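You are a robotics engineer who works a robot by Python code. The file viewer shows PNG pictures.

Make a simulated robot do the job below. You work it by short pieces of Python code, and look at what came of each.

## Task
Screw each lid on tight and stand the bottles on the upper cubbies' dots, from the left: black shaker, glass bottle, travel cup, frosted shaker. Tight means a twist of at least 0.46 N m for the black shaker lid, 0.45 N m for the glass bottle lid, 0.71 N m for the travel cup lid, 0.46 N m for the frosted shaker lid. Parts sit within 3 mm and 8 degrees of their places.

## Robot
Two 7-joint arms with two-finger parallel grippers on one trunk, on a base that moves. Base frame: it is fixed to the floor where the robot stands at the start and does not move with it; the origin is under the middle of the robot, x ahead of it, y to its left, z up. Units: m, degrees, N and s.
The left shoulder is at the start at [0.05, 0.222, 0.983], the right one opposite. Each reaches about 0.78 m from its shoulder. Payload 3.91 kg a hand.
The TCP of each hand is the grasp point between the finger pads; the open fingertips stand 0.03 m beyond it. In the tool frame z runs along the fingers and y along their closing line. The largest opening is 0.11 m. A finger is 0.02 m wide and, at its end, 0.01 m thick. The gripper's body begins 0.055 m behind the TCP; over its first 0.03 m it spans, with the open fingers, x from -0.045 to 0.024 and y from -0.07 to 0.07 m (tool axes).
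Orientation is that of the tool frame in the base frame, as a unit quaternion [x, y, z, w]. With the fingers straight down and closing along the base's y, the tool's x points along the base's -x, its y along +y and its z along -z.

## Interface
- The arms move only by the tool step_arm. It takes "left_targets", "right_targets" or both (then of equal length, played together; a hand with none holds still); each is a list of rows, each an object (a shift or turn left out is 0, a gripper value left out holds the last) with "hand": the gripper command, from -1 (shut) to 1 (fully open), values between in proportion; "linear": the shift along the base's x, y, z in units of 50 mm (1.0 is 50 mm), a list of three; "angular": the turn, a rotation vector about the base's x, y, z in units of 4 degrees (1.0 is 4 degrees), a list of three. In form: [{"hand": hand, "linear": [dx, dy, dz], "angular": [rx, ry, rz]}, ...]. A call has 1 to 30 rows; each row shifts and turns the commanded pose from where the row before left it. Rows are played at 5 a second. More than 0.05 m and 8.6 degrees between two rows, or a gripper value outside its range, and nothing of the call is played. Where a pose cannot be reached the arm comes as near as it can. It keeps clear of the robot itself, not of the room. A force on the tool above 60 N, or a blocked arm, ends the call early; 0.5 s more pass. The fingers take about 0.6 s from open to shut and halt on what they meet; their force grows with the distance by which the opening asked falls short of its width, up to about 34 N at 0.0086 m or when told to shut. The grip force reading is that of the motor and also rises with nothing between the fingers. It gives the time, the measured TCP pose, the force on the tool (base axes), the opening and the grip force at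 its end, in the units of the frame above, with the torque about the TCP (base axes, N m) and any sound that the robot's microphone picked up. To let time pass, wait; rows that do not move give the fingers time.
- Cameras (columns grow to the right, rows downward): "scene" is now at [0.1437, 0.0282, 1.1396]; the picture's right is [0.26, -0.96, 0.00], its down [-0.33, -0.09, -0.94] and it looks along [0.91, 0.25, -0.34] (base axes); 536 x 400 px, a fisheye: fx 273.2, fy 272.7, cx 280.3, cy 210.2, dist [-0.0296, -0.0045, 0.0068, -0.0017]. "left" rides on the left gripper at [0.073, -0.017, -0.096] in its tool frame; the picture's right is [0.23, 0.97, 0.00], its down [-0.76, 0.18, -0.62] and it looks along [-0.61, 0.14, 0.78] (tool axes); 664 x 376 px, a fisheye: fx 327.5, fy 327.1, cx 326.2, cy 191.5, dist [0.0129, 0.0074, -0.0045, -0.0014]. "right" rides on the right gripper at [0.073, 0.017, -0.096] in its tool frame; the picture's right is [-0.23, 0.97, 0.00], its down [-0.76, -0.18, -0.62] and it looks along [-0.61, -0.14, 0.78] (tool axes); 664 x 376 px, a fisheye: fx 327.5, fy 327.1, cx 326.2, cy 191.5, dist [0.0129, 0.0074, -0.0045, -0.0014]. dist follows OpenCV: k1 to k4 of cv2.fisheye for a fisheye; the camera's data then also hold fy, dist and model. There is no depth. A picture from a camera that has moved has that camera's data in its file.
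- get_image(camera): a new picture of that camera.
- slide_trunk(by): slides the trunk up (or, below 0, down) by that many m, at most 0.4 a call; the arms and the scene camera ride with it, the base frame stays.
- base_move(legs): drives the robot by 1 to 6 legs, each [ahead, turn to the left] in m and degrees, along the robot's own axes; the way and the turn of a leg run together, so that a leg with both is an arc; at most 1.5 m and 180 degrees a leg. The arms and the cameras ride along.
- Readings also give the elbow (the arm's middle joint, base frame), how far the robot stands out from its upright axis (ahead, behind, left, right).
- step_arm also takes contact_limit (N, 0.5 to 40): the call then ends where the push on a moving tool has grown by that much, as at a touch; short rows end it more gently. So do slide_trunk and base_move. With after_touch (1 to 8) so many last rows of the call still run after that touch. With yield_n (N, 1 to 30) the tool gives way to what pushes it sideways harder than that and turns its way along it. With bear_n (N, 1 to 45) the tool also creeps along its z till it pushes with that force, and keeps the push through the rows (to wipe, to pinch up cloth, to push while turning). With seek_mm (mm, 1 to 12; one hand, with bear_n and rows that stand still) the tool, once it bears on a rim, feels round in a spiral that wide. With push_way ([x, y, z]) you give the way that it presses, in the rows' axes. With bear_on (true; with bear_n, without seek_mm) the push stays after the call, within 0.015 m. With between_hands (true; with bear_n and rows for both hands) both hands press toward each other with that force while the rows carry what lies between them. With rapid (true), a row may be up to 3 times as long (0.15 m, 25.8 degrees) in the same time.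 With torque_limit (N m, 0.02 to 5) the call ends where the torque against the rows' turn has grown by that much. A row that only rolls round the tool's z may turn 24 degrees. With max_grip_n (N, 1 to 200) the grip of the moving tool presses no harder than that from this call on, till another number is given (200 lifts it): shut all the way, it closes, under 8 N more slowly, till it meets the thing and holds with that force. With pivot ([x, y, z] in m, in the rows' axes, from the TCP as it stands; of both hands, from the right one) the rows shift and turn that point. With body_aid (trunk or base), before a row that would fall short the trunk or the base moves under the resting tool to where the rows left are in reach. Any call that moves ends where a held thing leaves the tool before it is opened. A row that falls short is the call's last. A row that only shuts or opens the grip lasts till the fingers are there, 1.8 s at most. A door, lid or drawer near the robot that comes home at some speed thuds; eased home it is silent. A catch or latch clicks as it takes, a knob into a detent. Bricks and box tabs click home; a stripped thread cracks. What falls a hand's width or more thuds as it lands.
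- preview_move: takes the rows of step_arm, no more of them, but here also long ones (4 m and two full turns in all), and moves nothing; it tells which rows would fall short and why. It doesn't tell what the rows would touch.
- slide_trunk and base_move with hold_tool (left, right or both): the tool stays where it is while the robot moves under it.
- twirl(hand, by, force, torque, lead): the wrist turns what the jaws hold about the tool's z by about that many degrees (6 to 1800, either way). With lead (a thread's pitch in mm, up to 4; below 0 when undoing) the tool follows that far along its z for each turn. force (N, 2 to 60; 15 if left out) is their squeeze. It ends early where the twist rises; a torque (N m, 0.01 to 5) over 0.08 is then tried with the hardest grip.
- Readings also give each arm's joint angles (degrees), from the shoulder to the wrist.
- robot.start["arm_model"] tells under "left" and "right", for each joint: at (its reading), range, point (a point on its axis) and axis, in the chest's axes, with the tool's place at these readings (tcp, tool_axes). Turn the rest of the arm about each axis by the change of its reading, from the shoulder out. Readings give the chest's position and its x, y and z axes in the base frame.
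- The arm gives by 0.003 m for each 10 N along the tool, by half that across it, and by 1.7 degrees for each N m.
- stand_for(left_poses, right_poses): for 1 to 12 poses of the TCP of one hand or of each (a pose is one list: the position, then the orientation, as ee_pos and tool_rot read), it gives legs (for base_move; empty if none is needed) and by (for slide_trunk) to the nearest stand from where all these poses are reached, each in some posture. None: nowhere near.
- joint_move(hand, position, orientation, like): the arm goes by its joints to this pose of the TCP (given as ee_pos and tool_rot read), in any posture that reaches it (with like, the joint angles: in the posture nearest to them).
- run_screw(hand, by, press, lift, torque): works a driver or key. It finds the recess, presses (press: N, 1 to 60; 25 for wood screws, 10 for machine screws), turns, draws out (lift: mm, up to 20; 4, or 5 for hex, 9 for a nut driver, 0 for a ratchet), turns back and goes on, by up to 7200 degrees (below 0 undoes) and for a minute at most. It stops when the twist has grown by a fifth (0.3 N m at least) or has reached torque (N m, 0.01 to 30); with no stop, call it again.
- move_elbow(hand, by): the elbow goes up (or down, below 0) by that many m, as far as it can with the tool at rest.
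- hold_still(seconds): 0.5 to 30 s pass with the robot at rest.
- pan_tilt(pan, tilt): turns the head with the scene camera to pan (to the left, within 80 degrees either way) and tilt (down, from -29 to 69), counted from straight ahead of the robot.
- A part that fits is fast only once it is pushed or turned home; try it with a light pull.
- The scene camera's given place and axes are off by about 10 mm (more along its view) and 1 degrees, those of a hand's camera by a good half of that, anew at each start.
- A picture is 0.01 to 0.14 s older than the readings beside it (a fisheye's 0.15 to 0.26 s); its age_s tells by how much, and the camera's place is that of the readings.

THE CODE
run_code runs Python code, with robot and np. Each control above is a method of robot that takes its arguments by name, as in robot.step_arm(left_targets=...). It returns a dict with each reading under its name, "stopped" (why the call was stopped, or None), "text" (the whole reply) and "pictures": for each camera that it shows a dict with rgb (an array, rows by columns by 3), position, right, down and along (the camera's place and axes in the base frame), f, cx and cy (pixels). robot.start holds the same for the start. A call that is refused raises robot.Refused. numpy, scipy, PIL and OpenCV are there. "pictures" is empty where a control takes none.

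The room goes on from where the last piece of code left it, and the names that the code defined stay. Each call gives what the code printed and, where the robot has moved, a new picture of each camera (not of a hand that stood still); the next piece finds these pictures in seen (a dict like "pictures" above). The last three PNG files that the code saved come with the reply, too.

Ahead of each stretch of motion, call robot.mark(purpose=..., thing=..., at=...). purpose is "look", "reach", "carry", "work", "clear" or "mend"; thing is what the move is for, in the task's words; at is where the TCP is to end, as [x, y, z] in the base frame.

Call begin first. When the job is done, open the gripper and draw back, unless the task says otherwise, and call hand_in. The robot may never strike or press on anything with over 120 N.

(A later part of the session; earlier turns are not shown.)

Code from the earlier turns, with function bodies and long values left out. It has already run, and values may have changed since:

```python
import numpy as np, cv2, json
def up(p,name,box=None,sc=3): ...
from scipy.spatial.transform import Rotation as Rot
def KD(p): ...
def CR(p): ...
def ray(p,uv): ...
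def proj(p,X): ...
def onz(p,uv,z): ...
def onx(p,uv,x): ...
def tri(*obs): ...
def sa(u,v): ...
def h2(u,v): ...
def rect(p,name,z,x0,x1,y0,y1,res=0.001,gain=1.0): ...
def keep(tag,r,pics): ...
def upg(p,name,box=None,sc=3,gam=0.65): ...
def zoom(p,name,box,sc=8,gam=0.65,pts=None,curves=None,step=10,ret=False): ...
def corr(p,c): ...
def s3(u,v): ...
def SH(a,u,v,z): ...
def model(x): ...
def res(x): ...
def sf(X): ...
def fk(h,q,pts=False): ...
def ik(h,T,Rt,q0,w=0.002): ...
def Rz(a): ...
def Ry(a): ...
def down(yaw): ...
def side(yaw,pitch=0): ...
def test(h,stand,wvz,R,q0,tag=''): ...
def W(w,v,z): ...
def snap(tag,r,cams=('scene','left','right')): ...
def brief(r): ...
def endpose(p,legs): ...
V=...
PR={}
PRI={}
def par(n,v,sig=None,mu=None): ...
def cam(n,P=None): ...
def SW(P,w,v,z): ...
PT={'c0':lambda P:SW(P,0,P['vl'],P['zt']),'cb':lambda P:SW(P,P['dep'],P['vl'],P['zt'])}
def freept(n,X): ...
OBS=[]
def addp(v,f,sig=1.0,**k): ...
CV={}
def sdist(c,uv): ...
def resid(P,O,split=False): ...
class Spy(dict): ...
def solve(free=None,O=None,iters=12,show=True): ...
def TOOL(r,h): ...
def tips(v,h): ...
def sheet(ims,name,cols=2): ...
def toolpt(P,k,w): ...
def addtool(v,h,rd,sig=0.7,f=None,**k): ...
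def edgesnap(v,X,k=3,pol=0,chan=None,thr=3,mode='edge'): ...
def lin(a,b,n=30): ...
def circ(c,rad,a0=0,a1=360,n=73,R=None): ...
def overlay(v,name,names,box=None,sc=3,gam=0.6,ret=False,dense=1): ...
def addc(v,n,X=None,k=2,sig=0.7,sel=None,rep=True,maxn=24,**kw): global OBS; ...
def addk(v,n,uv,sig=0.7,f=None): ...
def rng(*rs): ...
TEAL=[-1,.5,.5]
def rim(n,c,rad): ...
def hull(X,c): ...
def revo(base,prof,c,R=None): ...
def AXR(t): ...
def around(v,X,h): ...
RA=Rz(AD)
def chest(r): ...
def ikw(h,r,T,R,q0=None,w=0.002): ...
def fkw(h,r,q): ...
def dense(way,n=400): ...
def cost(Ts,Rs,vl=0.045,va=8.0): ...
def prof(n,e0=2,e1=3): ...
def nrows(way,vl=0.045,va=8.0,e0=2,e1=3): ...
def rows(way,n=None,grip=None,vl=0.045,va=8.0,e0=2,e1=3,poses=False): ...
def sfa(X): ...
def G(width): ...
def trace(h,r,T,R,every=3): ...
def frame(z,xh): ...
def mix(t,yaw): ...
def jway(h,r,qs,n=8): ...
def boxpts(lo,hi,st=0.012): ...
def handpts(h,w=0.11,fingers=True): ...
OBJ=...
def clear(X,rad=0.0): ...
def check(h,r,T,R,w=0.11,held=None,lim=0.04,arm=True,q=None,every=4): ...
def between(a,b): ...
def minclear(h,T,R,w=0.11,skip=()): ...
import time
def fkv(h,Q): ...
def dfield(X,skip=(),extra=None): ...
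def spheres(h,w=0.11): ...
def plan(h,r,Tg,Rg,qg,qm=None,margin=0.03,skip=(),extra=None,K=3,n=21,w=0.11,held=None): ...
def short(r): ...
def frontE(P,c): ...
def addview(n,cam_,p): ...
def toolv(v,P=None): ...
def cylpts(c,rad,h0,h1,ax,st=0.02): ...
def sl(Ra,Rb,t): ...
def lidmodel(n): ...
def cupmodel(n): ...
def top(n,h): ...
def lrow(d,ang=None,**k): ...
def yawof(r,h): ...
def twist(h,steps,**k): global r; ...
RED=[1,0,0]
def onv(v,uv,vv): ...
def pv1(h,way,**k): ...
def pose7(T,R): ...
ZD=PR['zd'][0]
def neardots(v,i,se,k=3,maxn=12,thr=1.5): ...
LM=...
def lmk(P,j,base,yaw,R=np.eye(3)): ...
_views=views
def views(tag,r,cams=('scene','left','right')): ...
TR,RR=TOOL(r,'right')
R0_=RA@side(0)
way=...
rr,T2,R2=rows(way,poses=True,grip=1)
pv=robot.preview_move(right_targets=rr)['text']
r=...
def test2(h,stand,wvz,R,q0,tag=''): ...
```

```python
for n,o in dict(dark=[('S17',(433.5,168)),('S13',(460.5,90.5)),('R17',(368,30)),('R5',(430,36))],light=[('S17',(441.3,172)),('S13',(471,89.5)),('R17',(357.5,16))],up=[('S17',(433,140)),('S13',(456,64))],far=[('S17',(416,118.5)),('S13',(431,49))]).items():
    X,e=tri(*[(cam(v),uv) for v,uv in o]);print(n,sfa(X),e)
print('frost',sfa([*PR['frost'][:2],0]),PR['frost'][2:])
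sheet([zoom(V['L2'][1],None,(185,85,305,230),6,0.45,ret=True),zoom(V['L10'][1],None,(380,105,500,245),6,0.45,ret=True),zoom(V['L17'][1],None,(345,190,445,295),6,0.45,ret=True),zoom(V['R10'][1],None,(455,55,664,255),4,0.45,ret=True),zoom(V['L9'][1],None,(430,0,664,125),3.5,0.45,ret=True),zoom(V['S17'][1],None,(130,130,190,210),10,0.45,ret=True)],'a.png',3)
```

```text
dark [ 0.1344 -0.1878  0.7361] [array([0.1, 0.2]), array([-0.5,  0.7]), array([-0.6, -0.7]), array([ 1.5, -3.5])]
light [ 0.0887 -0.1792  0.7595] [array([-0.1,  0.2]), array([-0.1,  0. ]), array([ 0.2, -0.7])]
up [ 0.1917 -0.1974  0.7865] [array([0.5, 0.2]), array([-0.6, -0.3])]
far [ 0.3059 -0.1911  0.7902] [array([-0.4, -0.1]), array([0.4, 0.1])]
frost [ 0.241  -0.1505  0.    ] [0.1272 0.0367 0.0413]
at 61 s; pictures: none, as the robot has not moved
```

View /workdir/runs/start0/a.png

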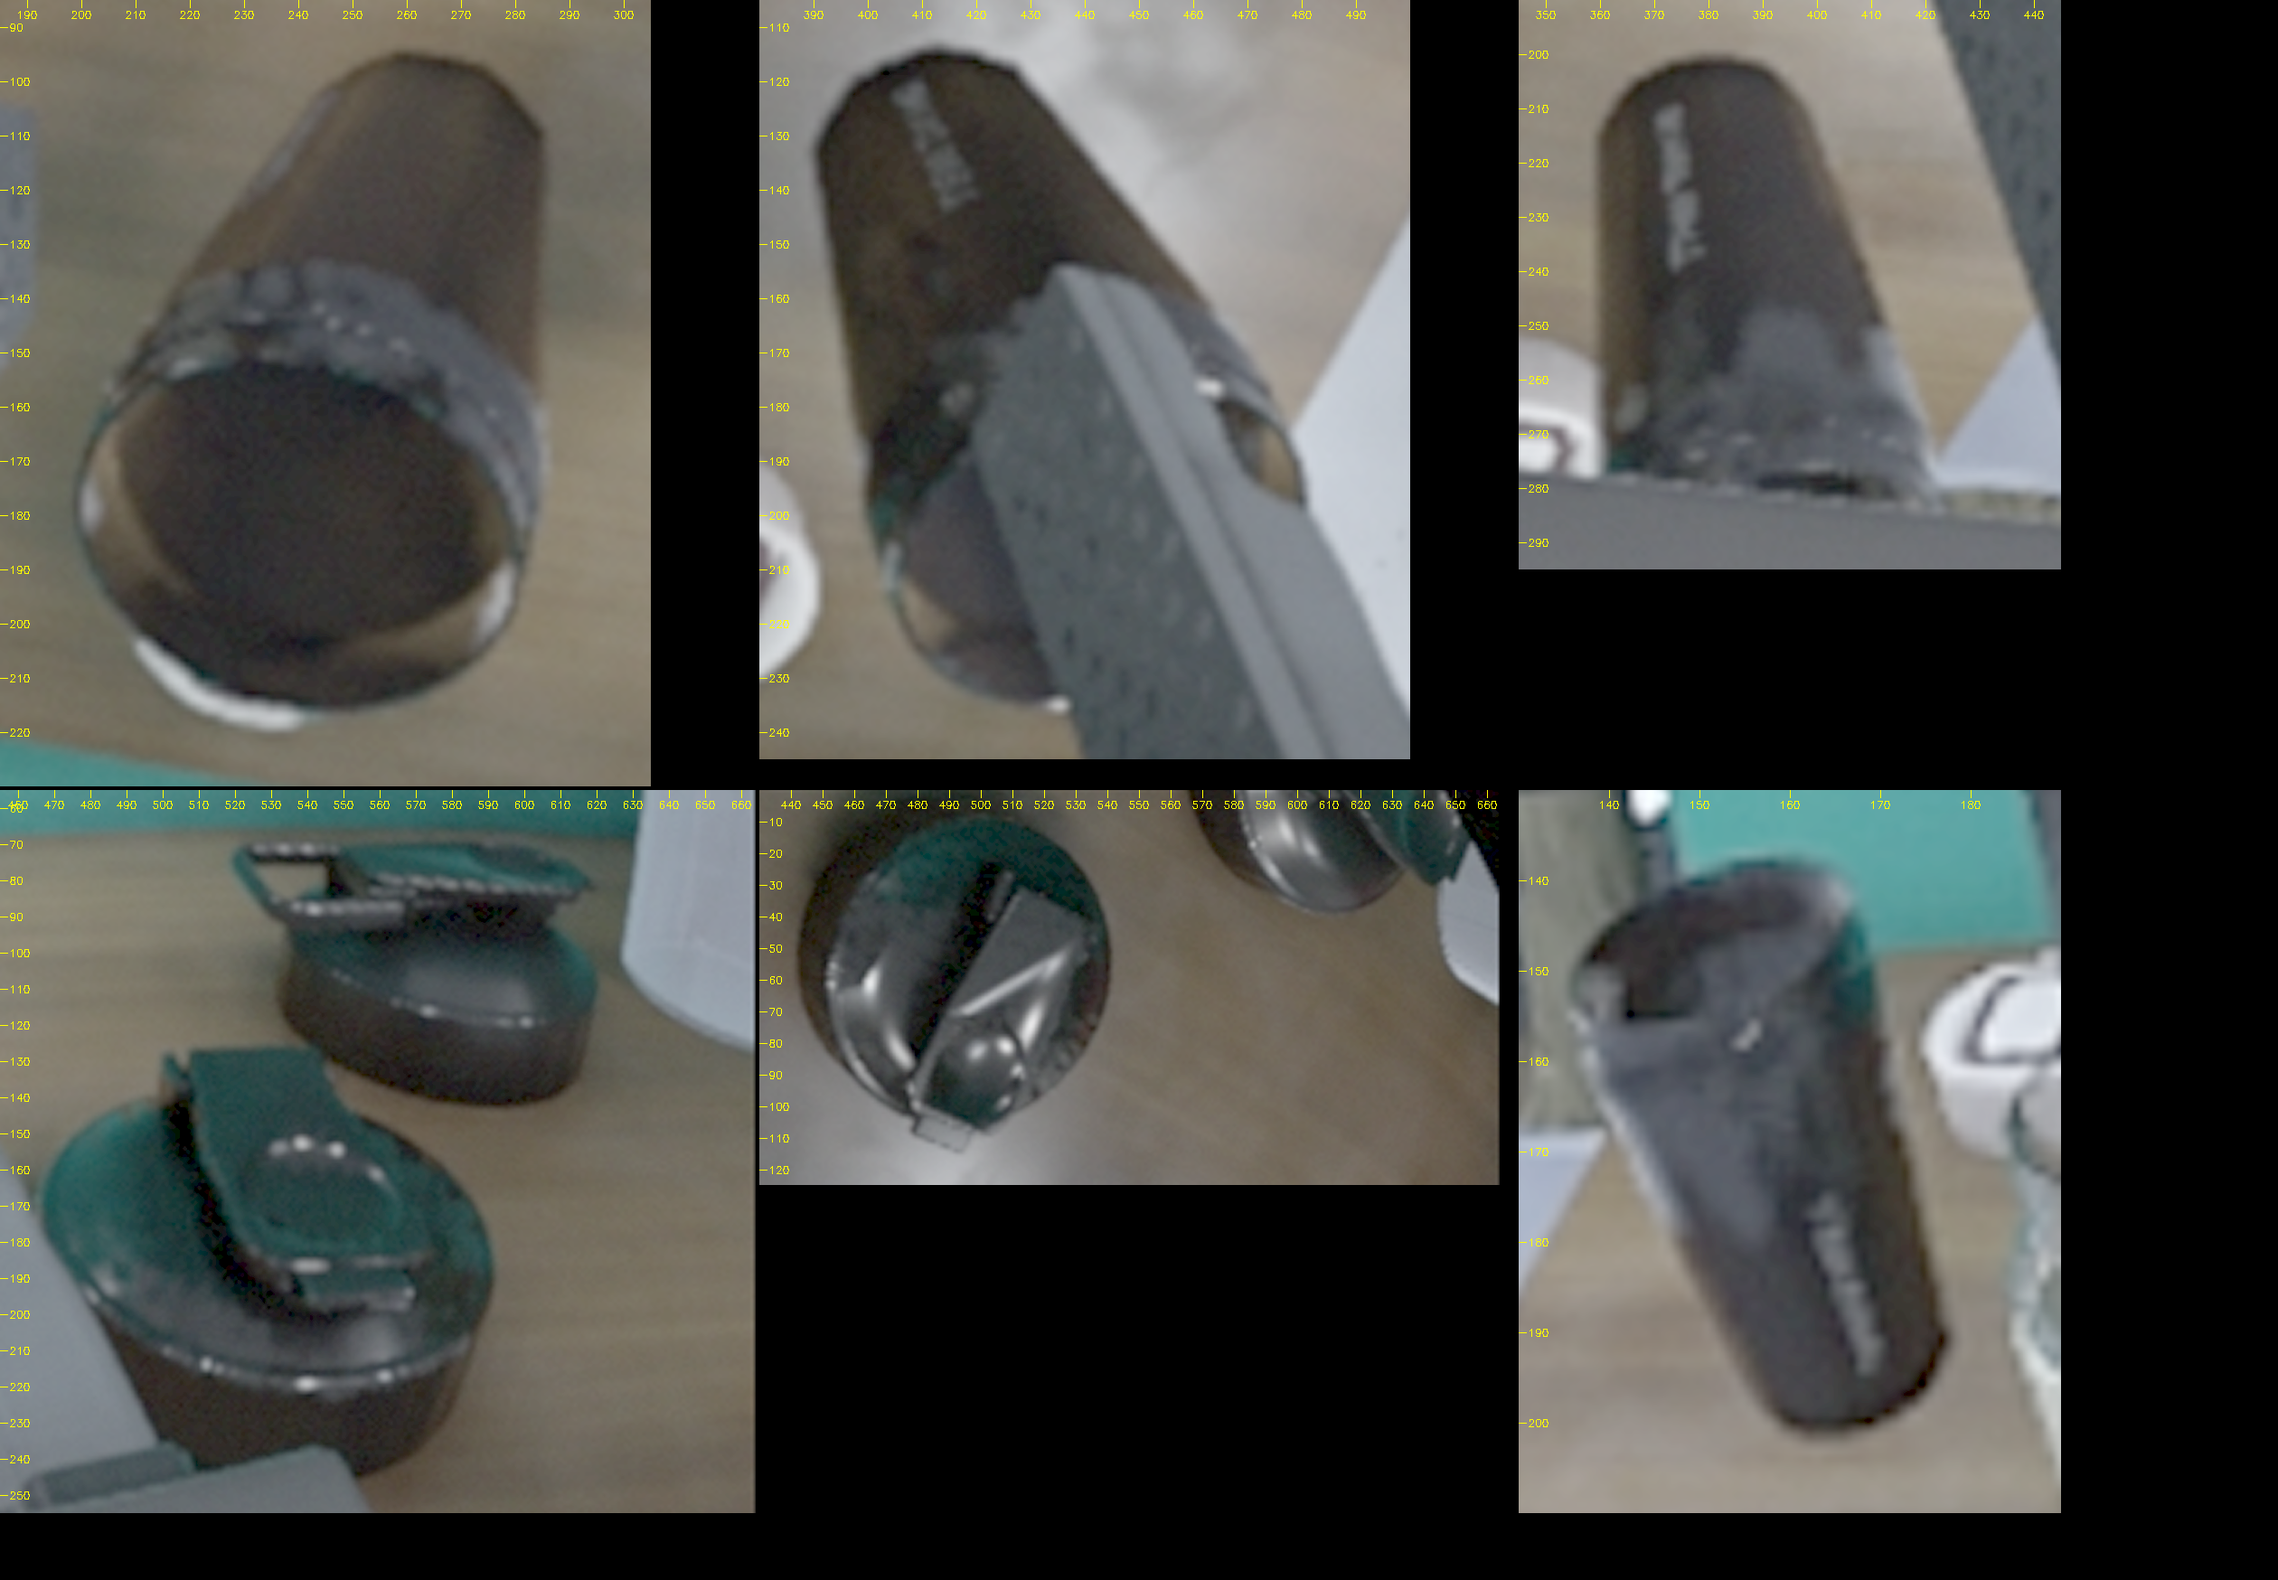

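```python
X,e=tri((cam('R17'),(281.5,75.5)),(cam('R10'),(618,81)),(cam('S10'),(396,205)));print('tab',sfa(X),e)
X,e=tri((cam('R17'),(211,100)),(cam('R10'),(532,89)),(cam('S10'),(357.5,207.5)));print('loop',sfa(X),e)
r=robot.base_move(legs=[[0.152,-7]]);short(r);print(sfa(r['chest position']),r['robot x, y, heading']);views(18,r)
overlay('R18','b.png',['frost','lidA','lidB'],sc=2.4)
```

```text
tab [ 0.2164 -0.0707  0.6802] [array([-1.2,  2.4]), array([1.5, 1. ]), array([ 0.4, -1.6])]
loop [0.2058 0.0297 0.6777] [array([-0.1,  1.4]), array([-0.5, -1.5]), array([ 0.4, -0.2])]
t 62.8 stopped: None
left [0.0583 0.3027 0.9291] z [-0.007 -0.003 -1.   ] x [-0.99   0.139  0.006] w 0.1099 g 0.1 F [-0.2, -0.6, -0.6] M [0.02, 0.01, 0.02] 
   q [109.5, 43.9, -86.3, 111.3, 110.0, -100.5, 68.7] elb [-0.024  0.573  1.061]
right [ 0.0085 -0.197   0.7303] z [ 0.994 -0.113 -0.003] x [ 0.003 -0.002  1.   ] w 0.11 g 0.0 F [0.4, -0.2, 0.2] M [0.0, 0.01, 0.0] 
   q [45.4, 82.7, -105.2, 122.0, -68.7, -67.5, -42.5] elb [-0.316 -0.329  0.938]
[-0.3383  0.194   0.9816] [0.1582, 0.2375, 6.5]
at 63 s; pictures: scene, right, left, b.png
```

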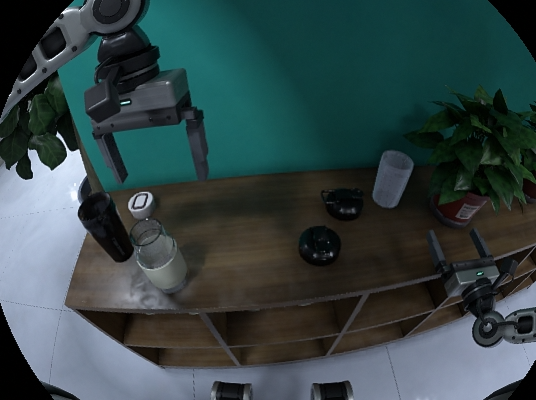

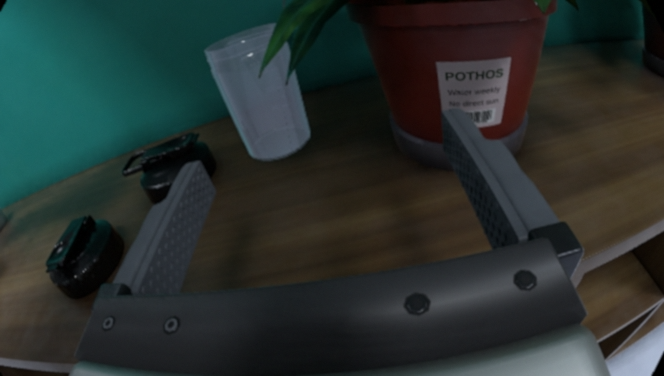

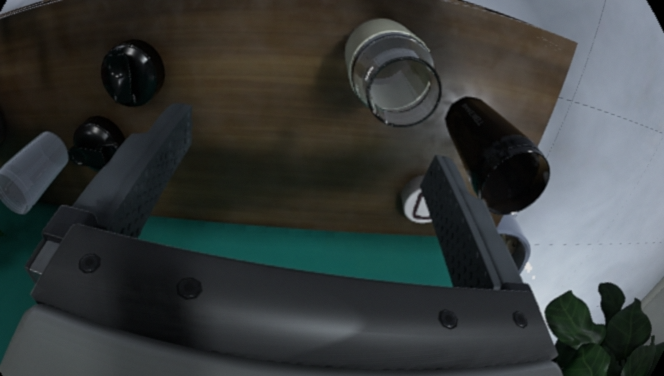

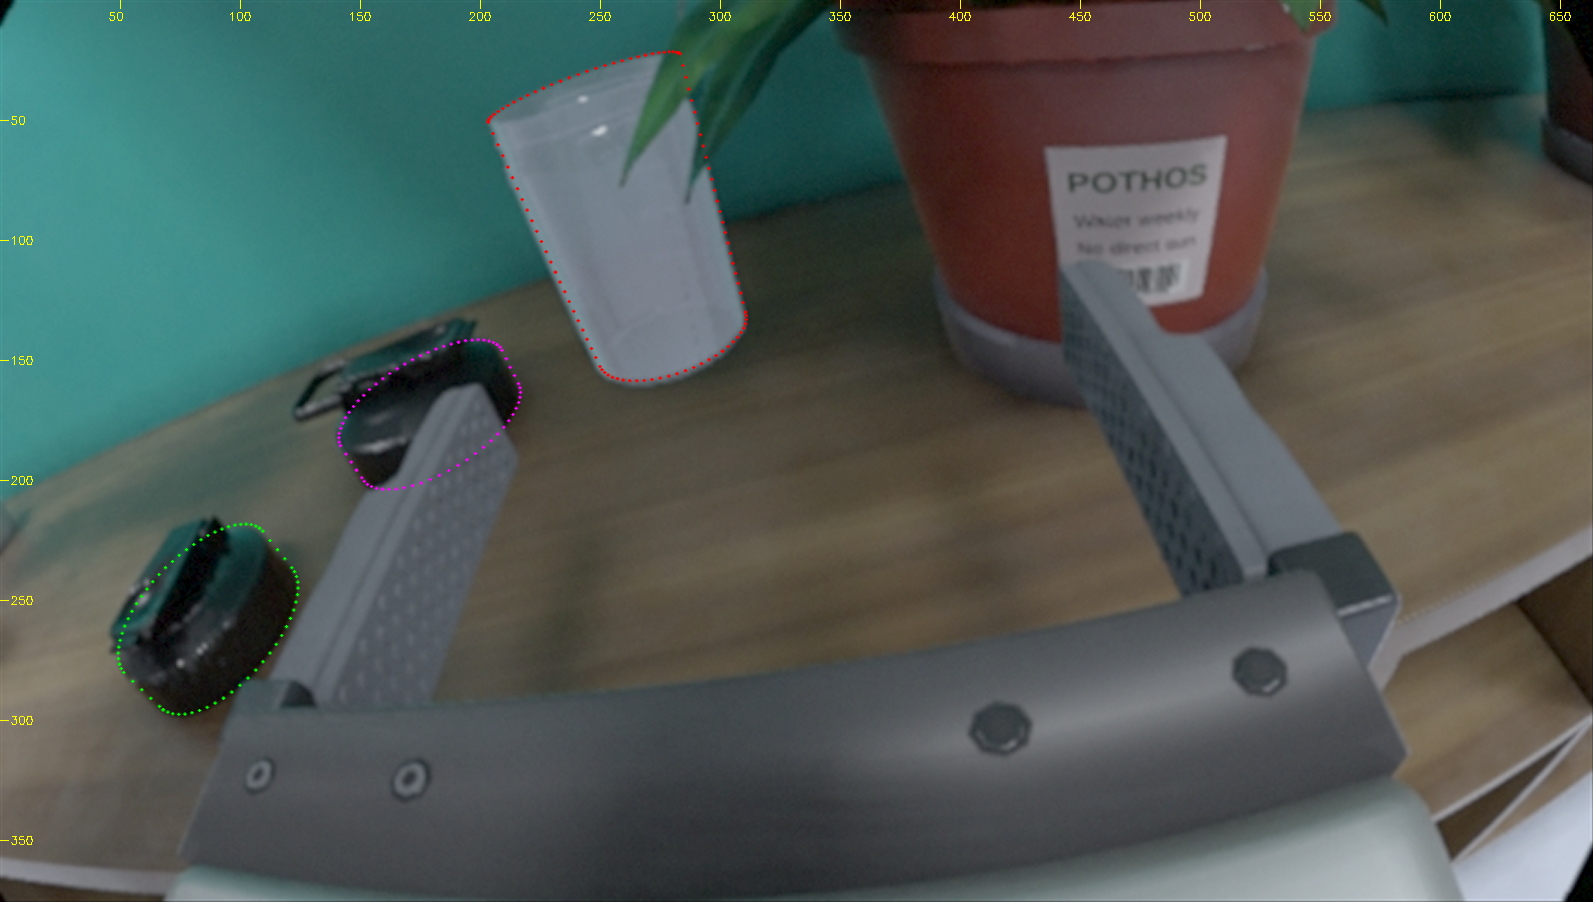

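```python
sheet([zoom(V['R18'][1],None,(195,10,315,130),7,0.7,ret=True),zoom(V['L18'][1],None,(450,110,570,230),7,0.45,ret=True)],'a.png',2)
sheet([zoom(V['L18'][1],None,(0,120,100,220),8,0.6,ret=True),zoom(V['L18'][1],None,(70,25,190,180),6,0.45,ret=True)],'b.png',2)
for n,o in dict(dark=[('S17',(433.5,168)),('S13',(460.5,90.5)),('R17',(368,30)),('R18',(286.5,84))],light=[('S17',(441.3,172)),('S13',(471,89.5)),('R17',(357.5,16)),('R18',(259,77))]).items():
    X,e=tri(*[(cam(v),uv) for v,uv in o]);print(n,sfa(X),e)
zoom(V['S18'][1],'c.png',(290,110,470,280),7,0.55)
```

```text
dark [ 0.134  -0.1878  0.7362] [array([0.2, 0.3]), array([-0.4,  0.7]), array([-0.7, -0.7]), array([ 0.3, -2.4])]
light [ 0.088  -0.1787  0.7593] [array([-0.1,  0.4]), array([-0.1,  0.2]), array([-0.2, -0.3]), array([ 0.4, -2.4])]
at 63 s; pictures: a.png, b.png, c.png
```

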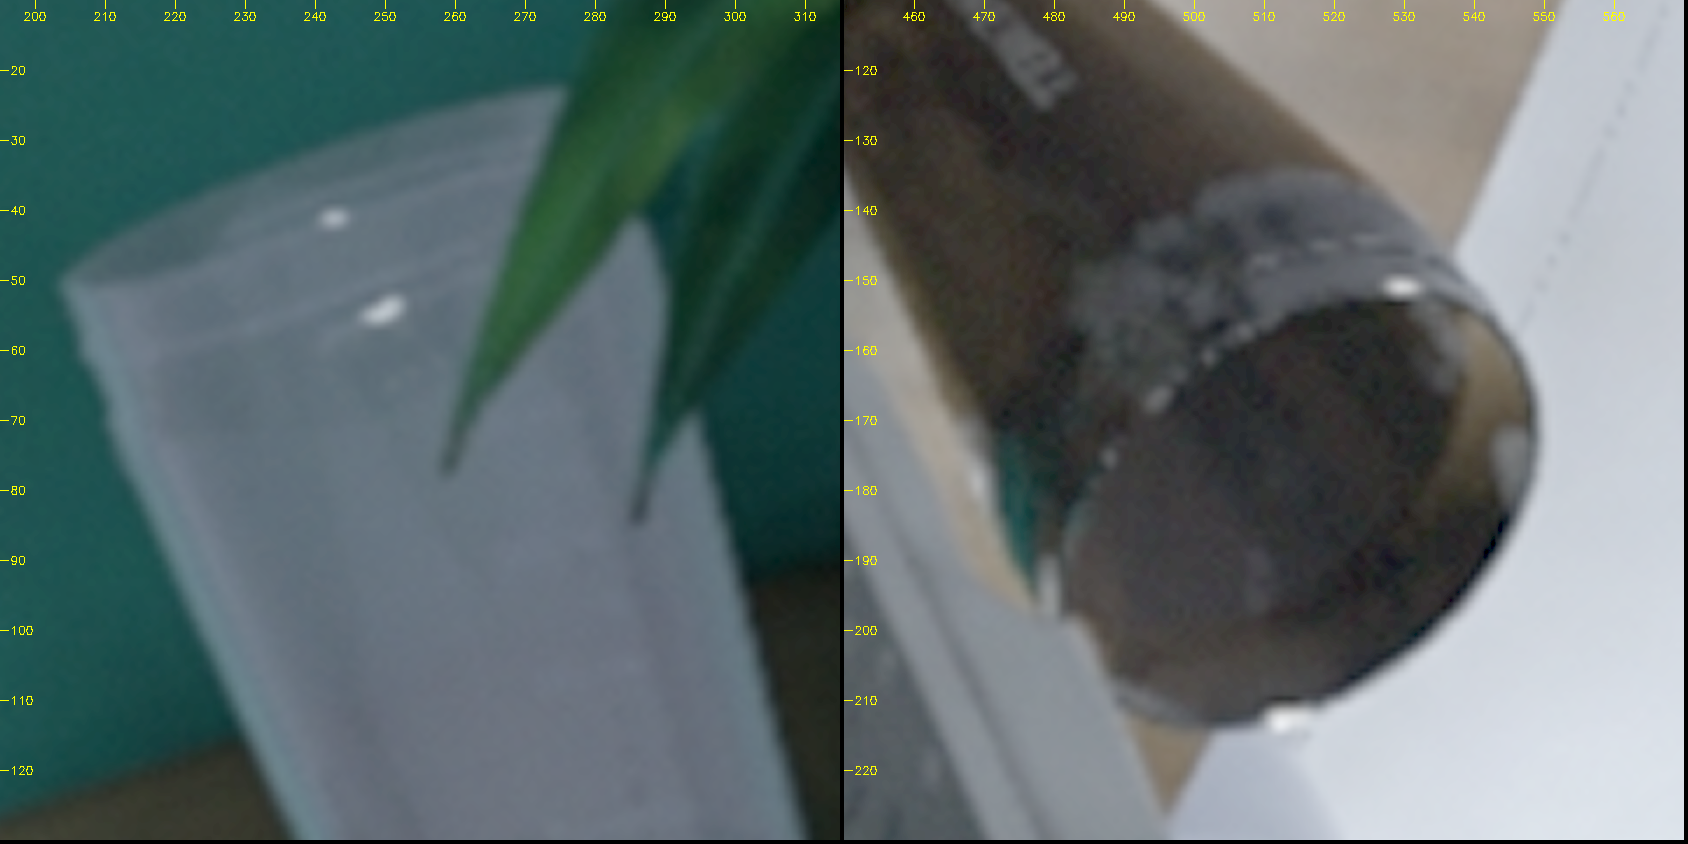

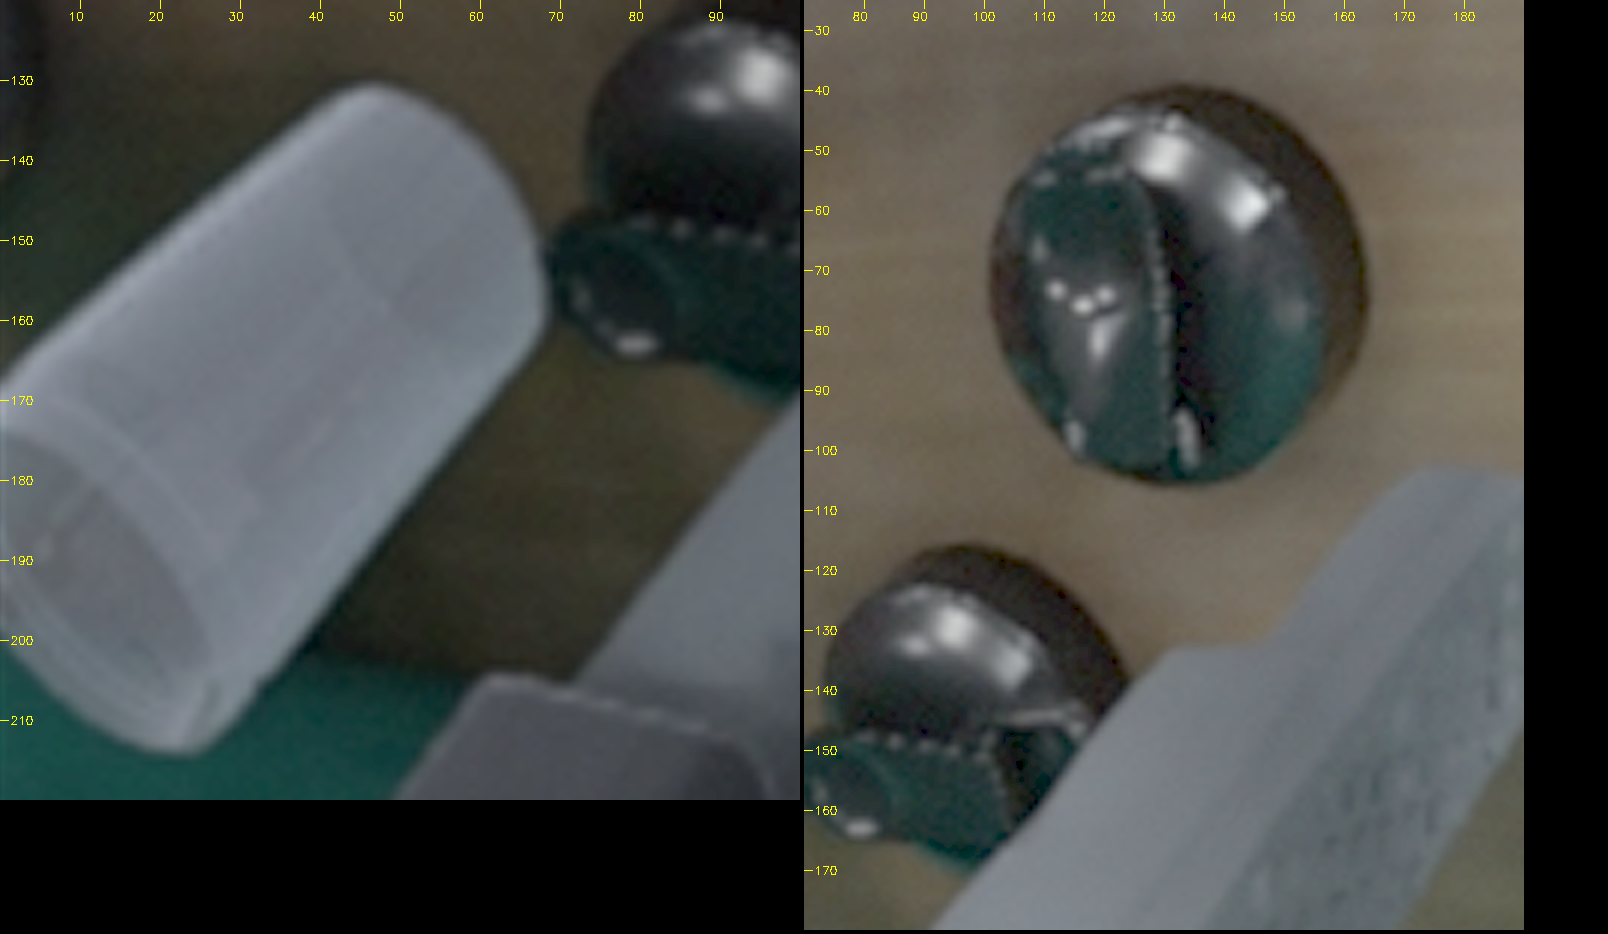

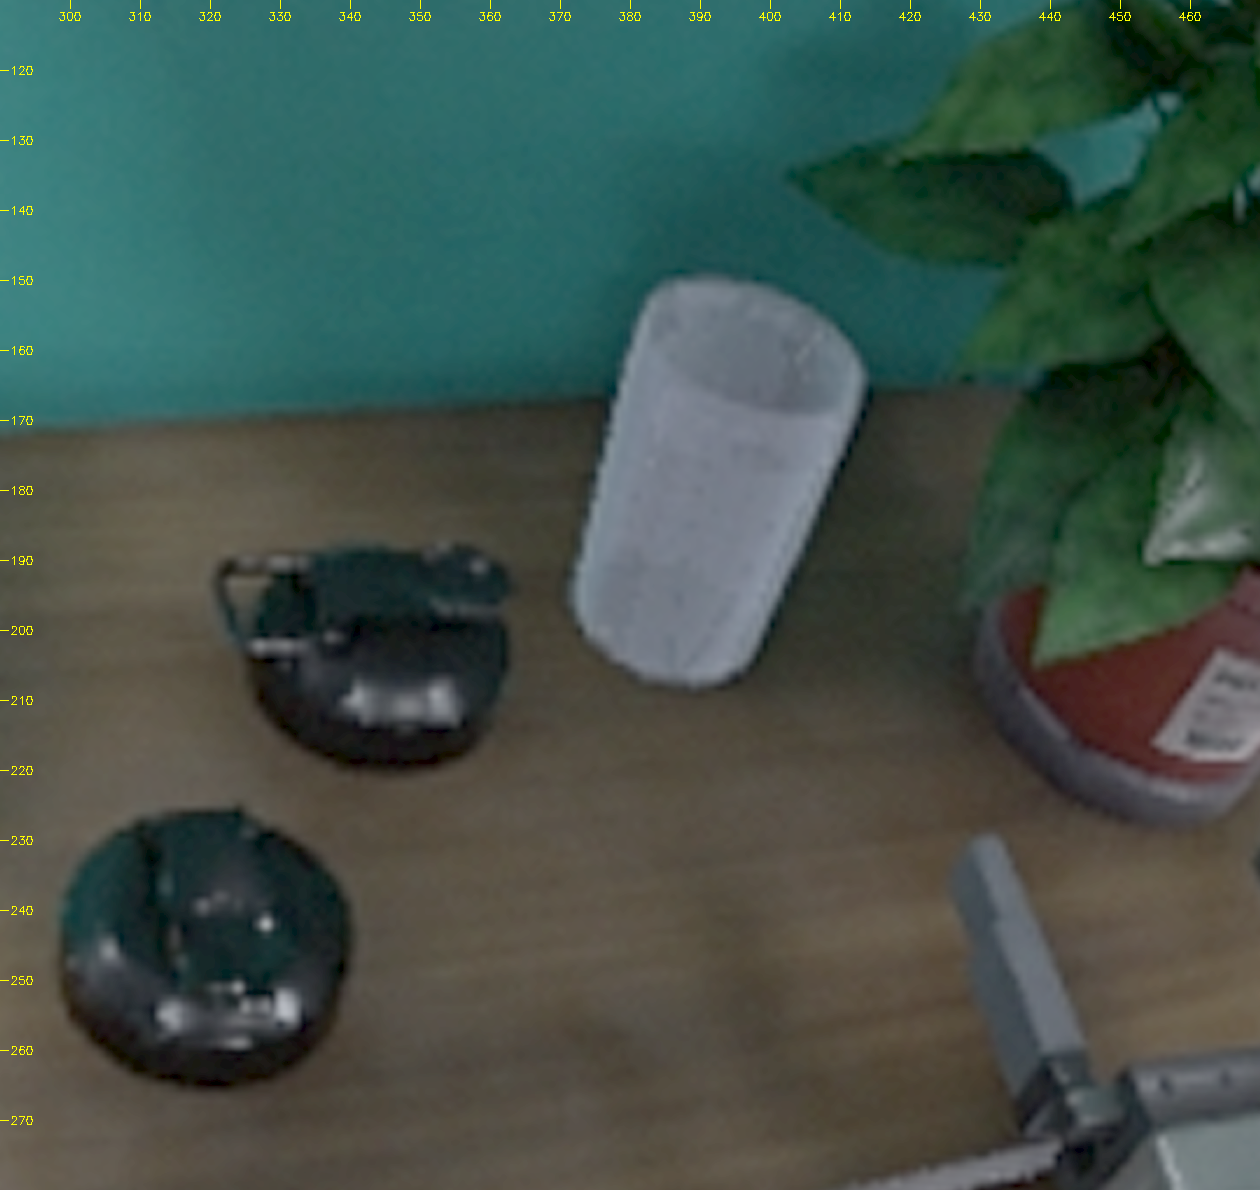

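```python
addk('L2','blackr',[(199,181),(201.8,193),(210,204),(228,213.3),(245,216),(263,213.3),(276,204),(281.7,190),(203,163.5),(215,152.5),(232,149.8),(250,151.7),(267,161)])
addk('L18','blackr',[(549.2,172),(546,159),(539,152.5),(546,185),(537,198),(523,209),(505,214),(493,212),(507,156),(494,166.5),(486,177),(480.5,192)])
addk('L10','blackr',[(404,215),(410,227),(422,233.5),(481,195),(478,184)])
OBS[:]=[o for o in OBS if not(o[2]=='black')]
par('blackP',[0.0306,0.0425,0.135,0.040,0.11],[.01,.01,.003,.01,.003])
CV['black']=lambda P,c:revo([*P['blackr'][:2],P['zt'][0]],[(0.002,P['blackP'][0]),(P['blackP'][2],P['blackP'][1]),(P['blackr'][2]-P['zt'][0],P['blackr'][3])],c)
for n in('lidA','lidB'):
    par(n,[*PR[n][:4],PR[n][2]],[.05,.05,.02,.005,.003]);CV[n]=lambda P,c,n=n:revo([*P[n][:2],P['zt'][0]],[(0.0005,P[n][2]),(P[n][3],P[n][4])],c)
for it in range(2):
    for v,se in dict(L2=lambda u,v:v<190,L18=lambda u,v:v<180,L10=lambda u,v:(u<400)|(v<158),L17=lambda u,v:v<270,S3=None,S17=None,S18=None).items(): addc(v,'black',k=2,pol=-1,sel=se,maxn=24)
    addc('R18','frost',k=2.5,pol=1,chan=RED,sel=lambda u,v:(u<272)|(v>80),maxn=36);addc('L18','frost',k=2,pol=1,chan=RED,sel=lambda u,v:(u<65),maxn=24);addc('R17','frost',k=2,pol=1,chan=RED,sel=lambda u,v:(v>20)|(u<300),maxn=24);addc('S18','frost',k=2,pol=1,chan=RED)
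    addc('L18','lidA',k=2,pol=-1);addc('L9','lidA',k=2.5,pol=-1,sel=lambda u,v:v<98);addc('S18','lidA',k=2,pol=-1);addc('R18','lidA',k=2.5,pol=-1,sel=lambda u,v:(v>275)&(u<92)|(u>105)&(v<262))
    addc('R10','lidA',k=3,pol=-1,sel=lambda u,v:((u>560)&(v>150))|((u<500)&(v<180)&(v>140)))
    addc('R10','lidB',k=3,pol=-1,sel=lambda u,v:(v>100)&((v<127)|(u>550)));addc('R17','lidB',k=2,pol=-1,sel=lambda u,v:v>100);addc('L18','lidB',k=2,pol=-1,sel=lambda u,v:v<138);addc('S18','lidB',k=2,pol=-1,sel=lambda u,v:v>204)
    addc('L18','glassr',k=2,mode='dark');addc('L17','glassr',k=2,mode='dark');addc('S18','glassr',k=1.5,mode='dark')
    for v,se in dict(L18=rng((160,430)),R18=rng((5,120),(305,365),(540,630)),R17=rng((75,200),(375,425)),S18=rng((160,370)),R10=rng((412,625))).items(): addc(v,'back',k=2.5,chan=TEAL,sel=se,maxn=10)
    solve(show=['blackr','blackP','frost','lidA','lidB','glassr','zt','v_R18','v_L18'] if it else False)
sheet([overlay('L18',None,['blackr','black'],(430,85,570,225),5.5,0.45,ret=True),overlay('L2',None,['blackr','black'],(175,85,315,225),5.5,0.45,ret=True),overlay('R10',None,['lidA','lidB'],(455,55,664,255),3.7,0.45,ret=True),overlay('R18',None,['frost'],(185,15,335,165),5.1,0.6,ret=True)],'a.png',2)
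```

```text
rms 0.54 3455
zt [0.6361] +- [0.4]
glassr [0.5173 0.5052 0.7836 0.0294] +- [0.3 0.3 0.5 0.1]
blackr [0.5561 0.6555 0.7905 0.0409] +- [0.4 0.4 0.5 0.2]
frost [0.8019 0.0363 0.1269 0.0368 0.0411] +- [0.6 0.4 0.3 0.2 0.3]
blackP [0.0311 0.0417 0.1336 0.04   0.11  ] +- [ 0.2  0.3  2.8 10.   3. ]
lidA [0.6275 0.2107 0.044  0.024  0.0432] +- [0.3 0.3 0.1 0.3 0.2]
lidB [0.7577 0.1514 0.0454 0.0228 0.0448] +- [0.5 0.4 0.3 0.7 0.4]
v_L18 [-0.0029  0.      0.0004 -0.0004  0.0018  0.0011] +- [1.1 1.  0.9 0.4 0.4 0.4]
v_R18 [ 0.0003  0.0004  0.0004  0.0001 -0.0006 -0.    ] +- [1.2 1.3 1.1 0.5 0.4 0.4]
rms 0.54 3455
at 63 s; pictures: a.png
```

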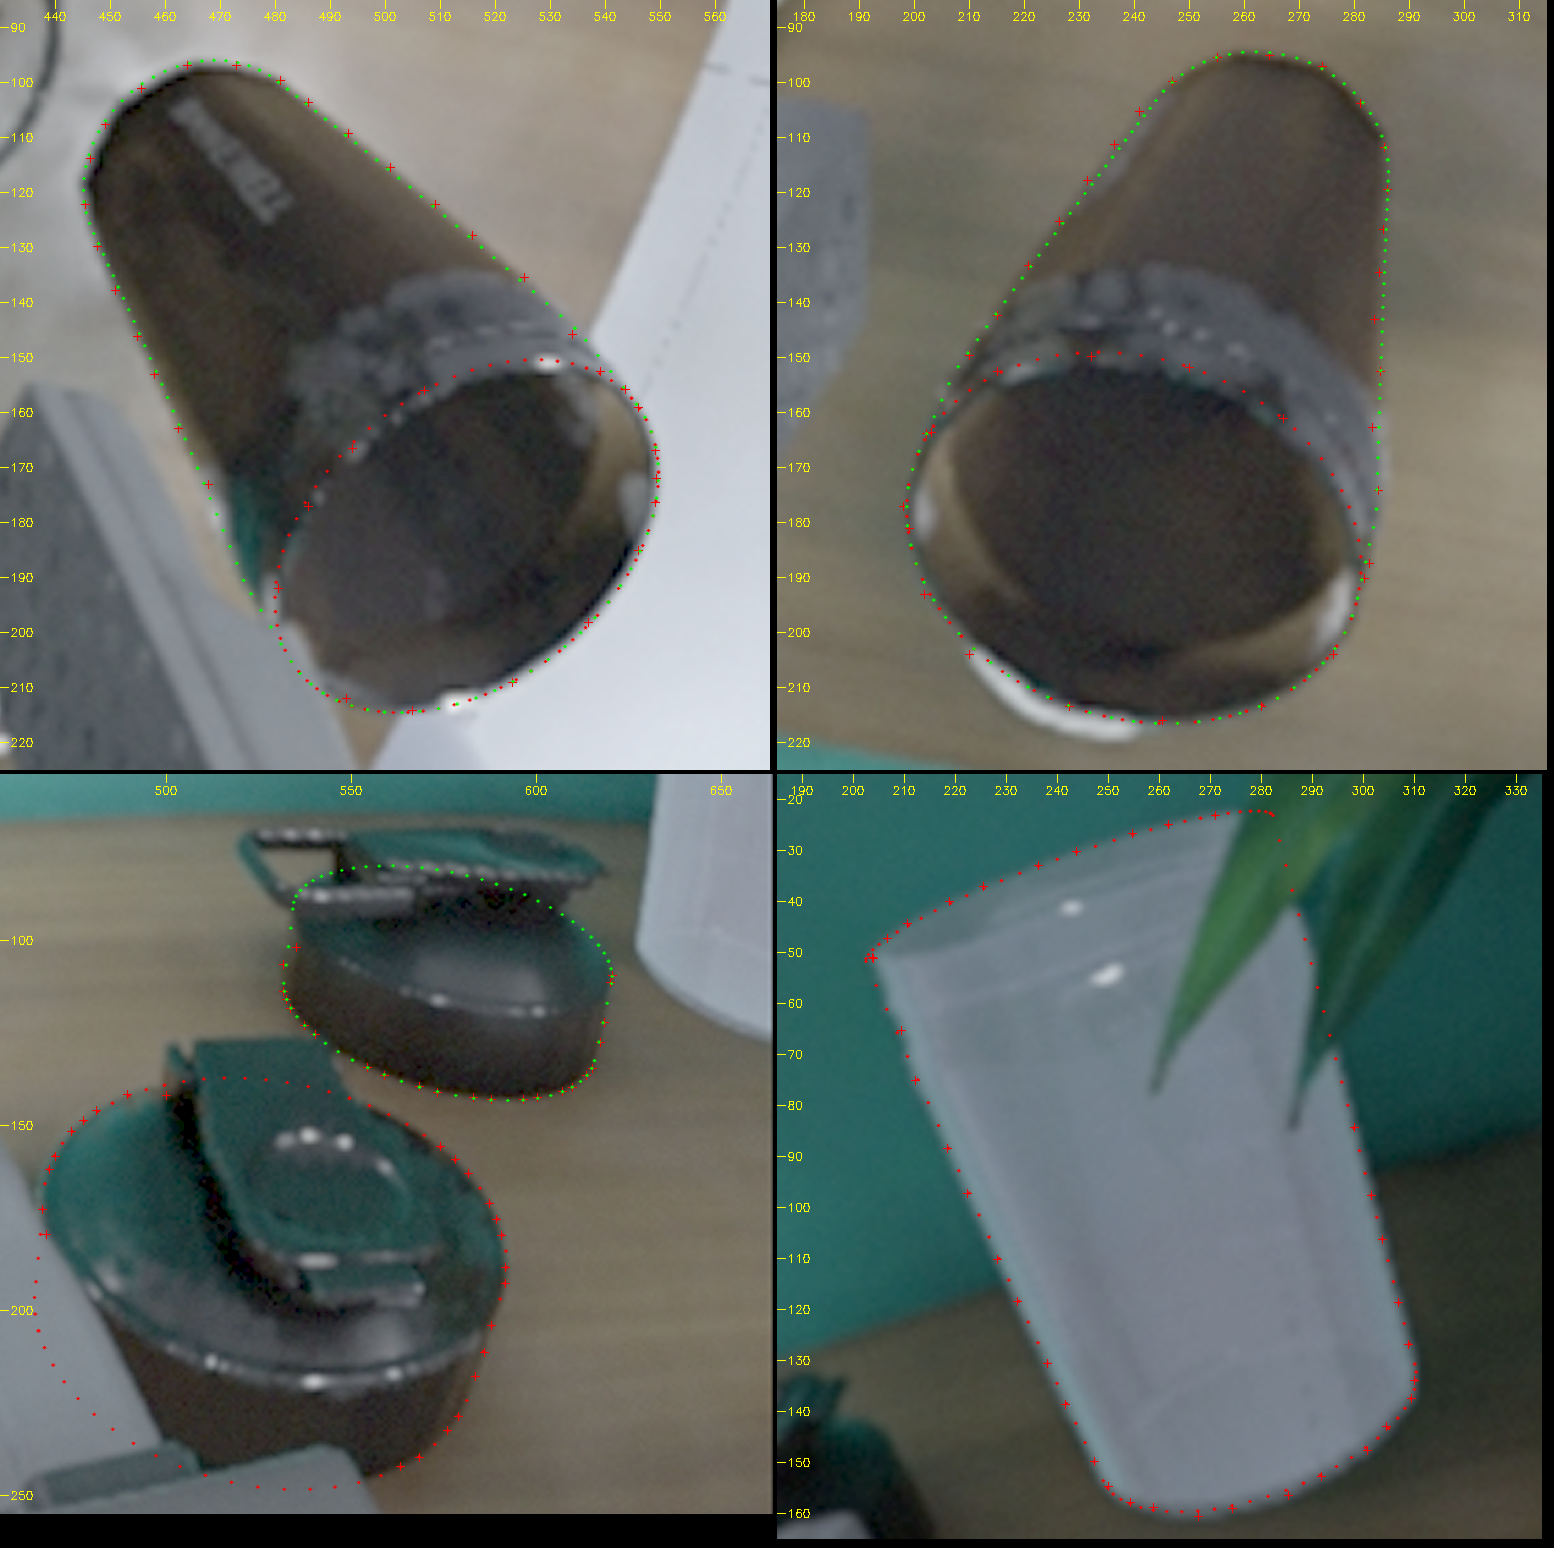

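```python
ZT=PR['zt'][0]
Xa,e=tri((cam('R10'),(552,193)),(cam('L9'),(490,109)));Xb,e2=tri((cam('R10'),(527,128)),(cam('L9'),(521,36)));print(sfa(Xa),e,sfa(Xb),e2)
dv=sfa(Xb)-sfa(Xa);yawA=np.degrees(np.arctan2(dv[1],dv[0]));print('flip cap dir',yawA,'lid',sfa([*PR['lidA'][:2],0]))
OBJ['frost']=(PR['frost'][:2],0.041,ZT,ZT+0.127);OBJ['lidA']=(PR['lidA'][:2],0.045,ZT,ZT+0.052);OBJ['lidB']=(PR['lidB'][:2],0.047,ZT,ZT+0.052)
OBJ['loop']=(W(0.226,0.022,0)[:2],0.022,ZT+.035,ZT+0.048)
OBJ['plant']=(W(0.16,-0.34,0)[:2],0.075,ZT,0.9);OBJ['leaf1']=(W(0.10,-0.225,0)[:2],0.047,0.757,0.82);OBJ['leaf2']=(W(0.14,-0.23,0)[:2],0.045,0.733,0.82);OBJ['leaf3']=(W(0.2,-0.25,0)[:2],0.055,0.783,0.9)
fro=np.array([*PR['frost'][:2],ZT]);Rc=RA@side(-9);Tc=fro+[0,0,0.067]-Rc[:,2]*0.011;Tcp=Tc-Rc[:,2]*0.10
Rg=RA@down(yawA);Tg=np.array([*PR['lidA'][:2],ZT+0.033]);Tp=Tg+[0,0,0.085]
TL,RL=toolv('L18');TR,RR=toolv('R18')
wayL=[(TL,RL),(W(0.095,0.14,0.87),sl(RL,Rg,.7)),(Tp+RA@[0,.01,.04],Rg),(Tp,Rg)]
wayR=[(TR,RR),(W(0.015,-0.14,0.712),sl(RR,Rc,.7)),(Tcp-Rc[:,2]*0.07,Rc),(Tcp,Rc)]
rl,T1,R1=rows(wayL,12,poses=True);rr,T2,R2=rows(wayR,12,poses=True,grip=G(0.098))
between(check('left',r,T1,R1,every=12),check('right',r,T2,R2,0.098,every=12))
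check('right',r,lin(Tcp,Tc,5),Rot.from_matrix([Rc]*5),0.098,arm=False)
print(robot.preview_move(left_targets=rl+[lrow([0,0,-0.085])],right_targets=rr+[lrow(Tc-Tcp)])['text'])
```

```text
[0.0715 0.0595 0.6771] [array([ 2.3, -1.4]), array([-1.6, -0.8])] [0.1376 0.0581 0.676 ] [array([-2.5,  1.6]), array([2.4, 1.2])]
flip cap dir -1.1907138406802409 lid [0.1105 0.0599 0.    ]
0 [0.059 0.303 0.928] [ 109.   44.  -86.  111.  110. -100.   68.] e0 elb [-0.02  0.57  1.06]
12 [0.11  0.06  0.754] [ 88.  -3. -94.  67.  89. -85.  76.] e0 elb [0.03 0.34 0.97]
left {('hand', 'lidA'): (0.037, 12)}
0 [ 0.009 -0.198  0.731] [  46.   83. -105.  122.  -68.  -68.  -43.] e0 elb [-0.31 -0.33  0.94]
12 [ 0.13  -0.133  0.703] [  51.   57. -100.  105.  -51.  -68.  -55.] e0 elb [-0.21 -0.29  0.87]
right {('hand', 'lidB'): (0.028, 12), ('hand', 'leaf1'): (0.028, 1), ('hand', 'leaf2'): (0.02, 12), ('hand', 'top'): (0.023, 12)}
hands apart (0.051, 12)
right {('hand', 'frost'): (0.008, 3), ('hand', 'lidB'): (0.01, 4), ('hand', 'leaf1'): (0.009, 4), ('hand', 'leaf2'): (0.004, 4), ('hand', 'top'): (0.023, 4)}
every row is in reach
at 63 s; pictures: scene
```

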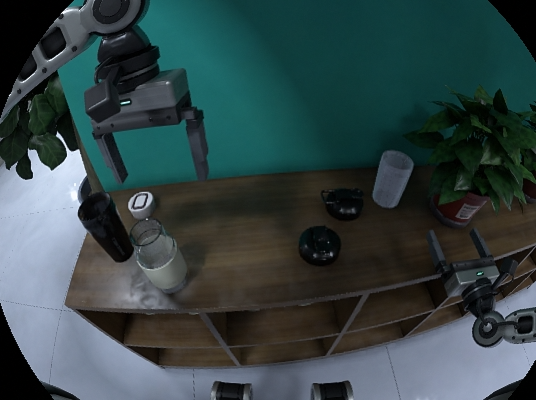

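```python
Tc=fro+[0,0,0.065]-Rc[:,2]*0.012;Tcp=Tc-Rc[:,2]*0.10
wayR=[(TR,RR),(W(0.015,-0.14,0.712),sl(RR,Rc,.7)),(Tcp-Rc[:,2]*0.07,Rc),(Tcp,Rc)]
rr,T2,R2=rows(wayR,12,poses=True,grip=G(0.098))
robot.mark(purpose='reach',thing='frosted shaker lid and frosted shaker',at=list(Tg))
r=robot.step_arm(left_targets=rl,right_targets=rr);short(r);views(19,r)
for it in range(2):
    addc('L19','lidA',k=3,pol=-1,maxn=36);addc('R19','frost',k=3,pol=1,chan=RED,maxn=36,sel=lambda u,v:v>20);addc('L19','lidB',k=3,pol=-1,maxn=16,sel=lambda u,v:(u>175)&(v<130))
    addc('R19','lidB',k=3,pol=-1,sel=lambda u,v:(v>150)&(u<140),maxn=12)
    solve(free=['lidA','lidB','frost','v_L19','v_R19'],show=bool(it) and ['lidA','lidB','frost','v_L19','v_R19'])
overlay('L19','a.png',['lidA','lidB'],sc=2.4,gam=0.5);overlay('R19','b.png',['frost','lidB'],sc=2.4,gam=0.6)
```

```text
t 66.3 stopped: None
left [0.1098 0.0594 0.7553] z [-0.006  0.003 -1.   ] x [-1.     0.019  0.006] w 0.1099 g 0.0 F [0.6, 0.1, 0.6] M [0.0, -0.02, -0.03] 
   q [90.9, -3.7, -98.8, 67.1, 94.6, -82.4, 76.4] elb [0.03  0.335 0.982]
right [ 0.128  -0.1325  0.6999] z [ 0.988 -0.155 -0.001] x [ 0.001 -0.002  1.   ] w 0.098 g 0.0 F [-0.5, 0.1, -0.7] M [0.0, -0.03, -0.01] 
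   q [50.0, 57.4, -99.0, 105.8, -52.3, -67.6, -54.5] elb [-0.214 -0.286  0.864]
  >> left joints allow a turn about the tool's z of: [240.0, -90.0]
  >> right joints allow a turn about the tool's z of: [240.0, -130.0]
rms 0.54 781
frost [0.8019 0.0364 0.1268 0.0368 0.0414] +- [0.2 0.1 0.2 0.1 0.2]
lidA [0.6275 0.2107 0.044  0.0239 0.0433] +- [0.1 0.1 0.1 0.3 0.1]
lidB [0.7577 0.1514 0.0454 0.0218 0.045 ] +- [0.3 0.1 0.3 0.6 0.3]
v_L19 [-0.0006 -0.0006 -0.0002 -0.0003  0.0003  0.0002] +- [1.5 1.5 1.8 0.3 0.4 0.4]
v_R19 [ 0.0012  0.0007  0.0013  0.0006 -0.0008 -0.0001] +- [1.5 1.4 1.6 0.3 0.4 0.4]
rms 0.55 782
at 66 s; pictures: scene, right, left, a.png, b.png
```

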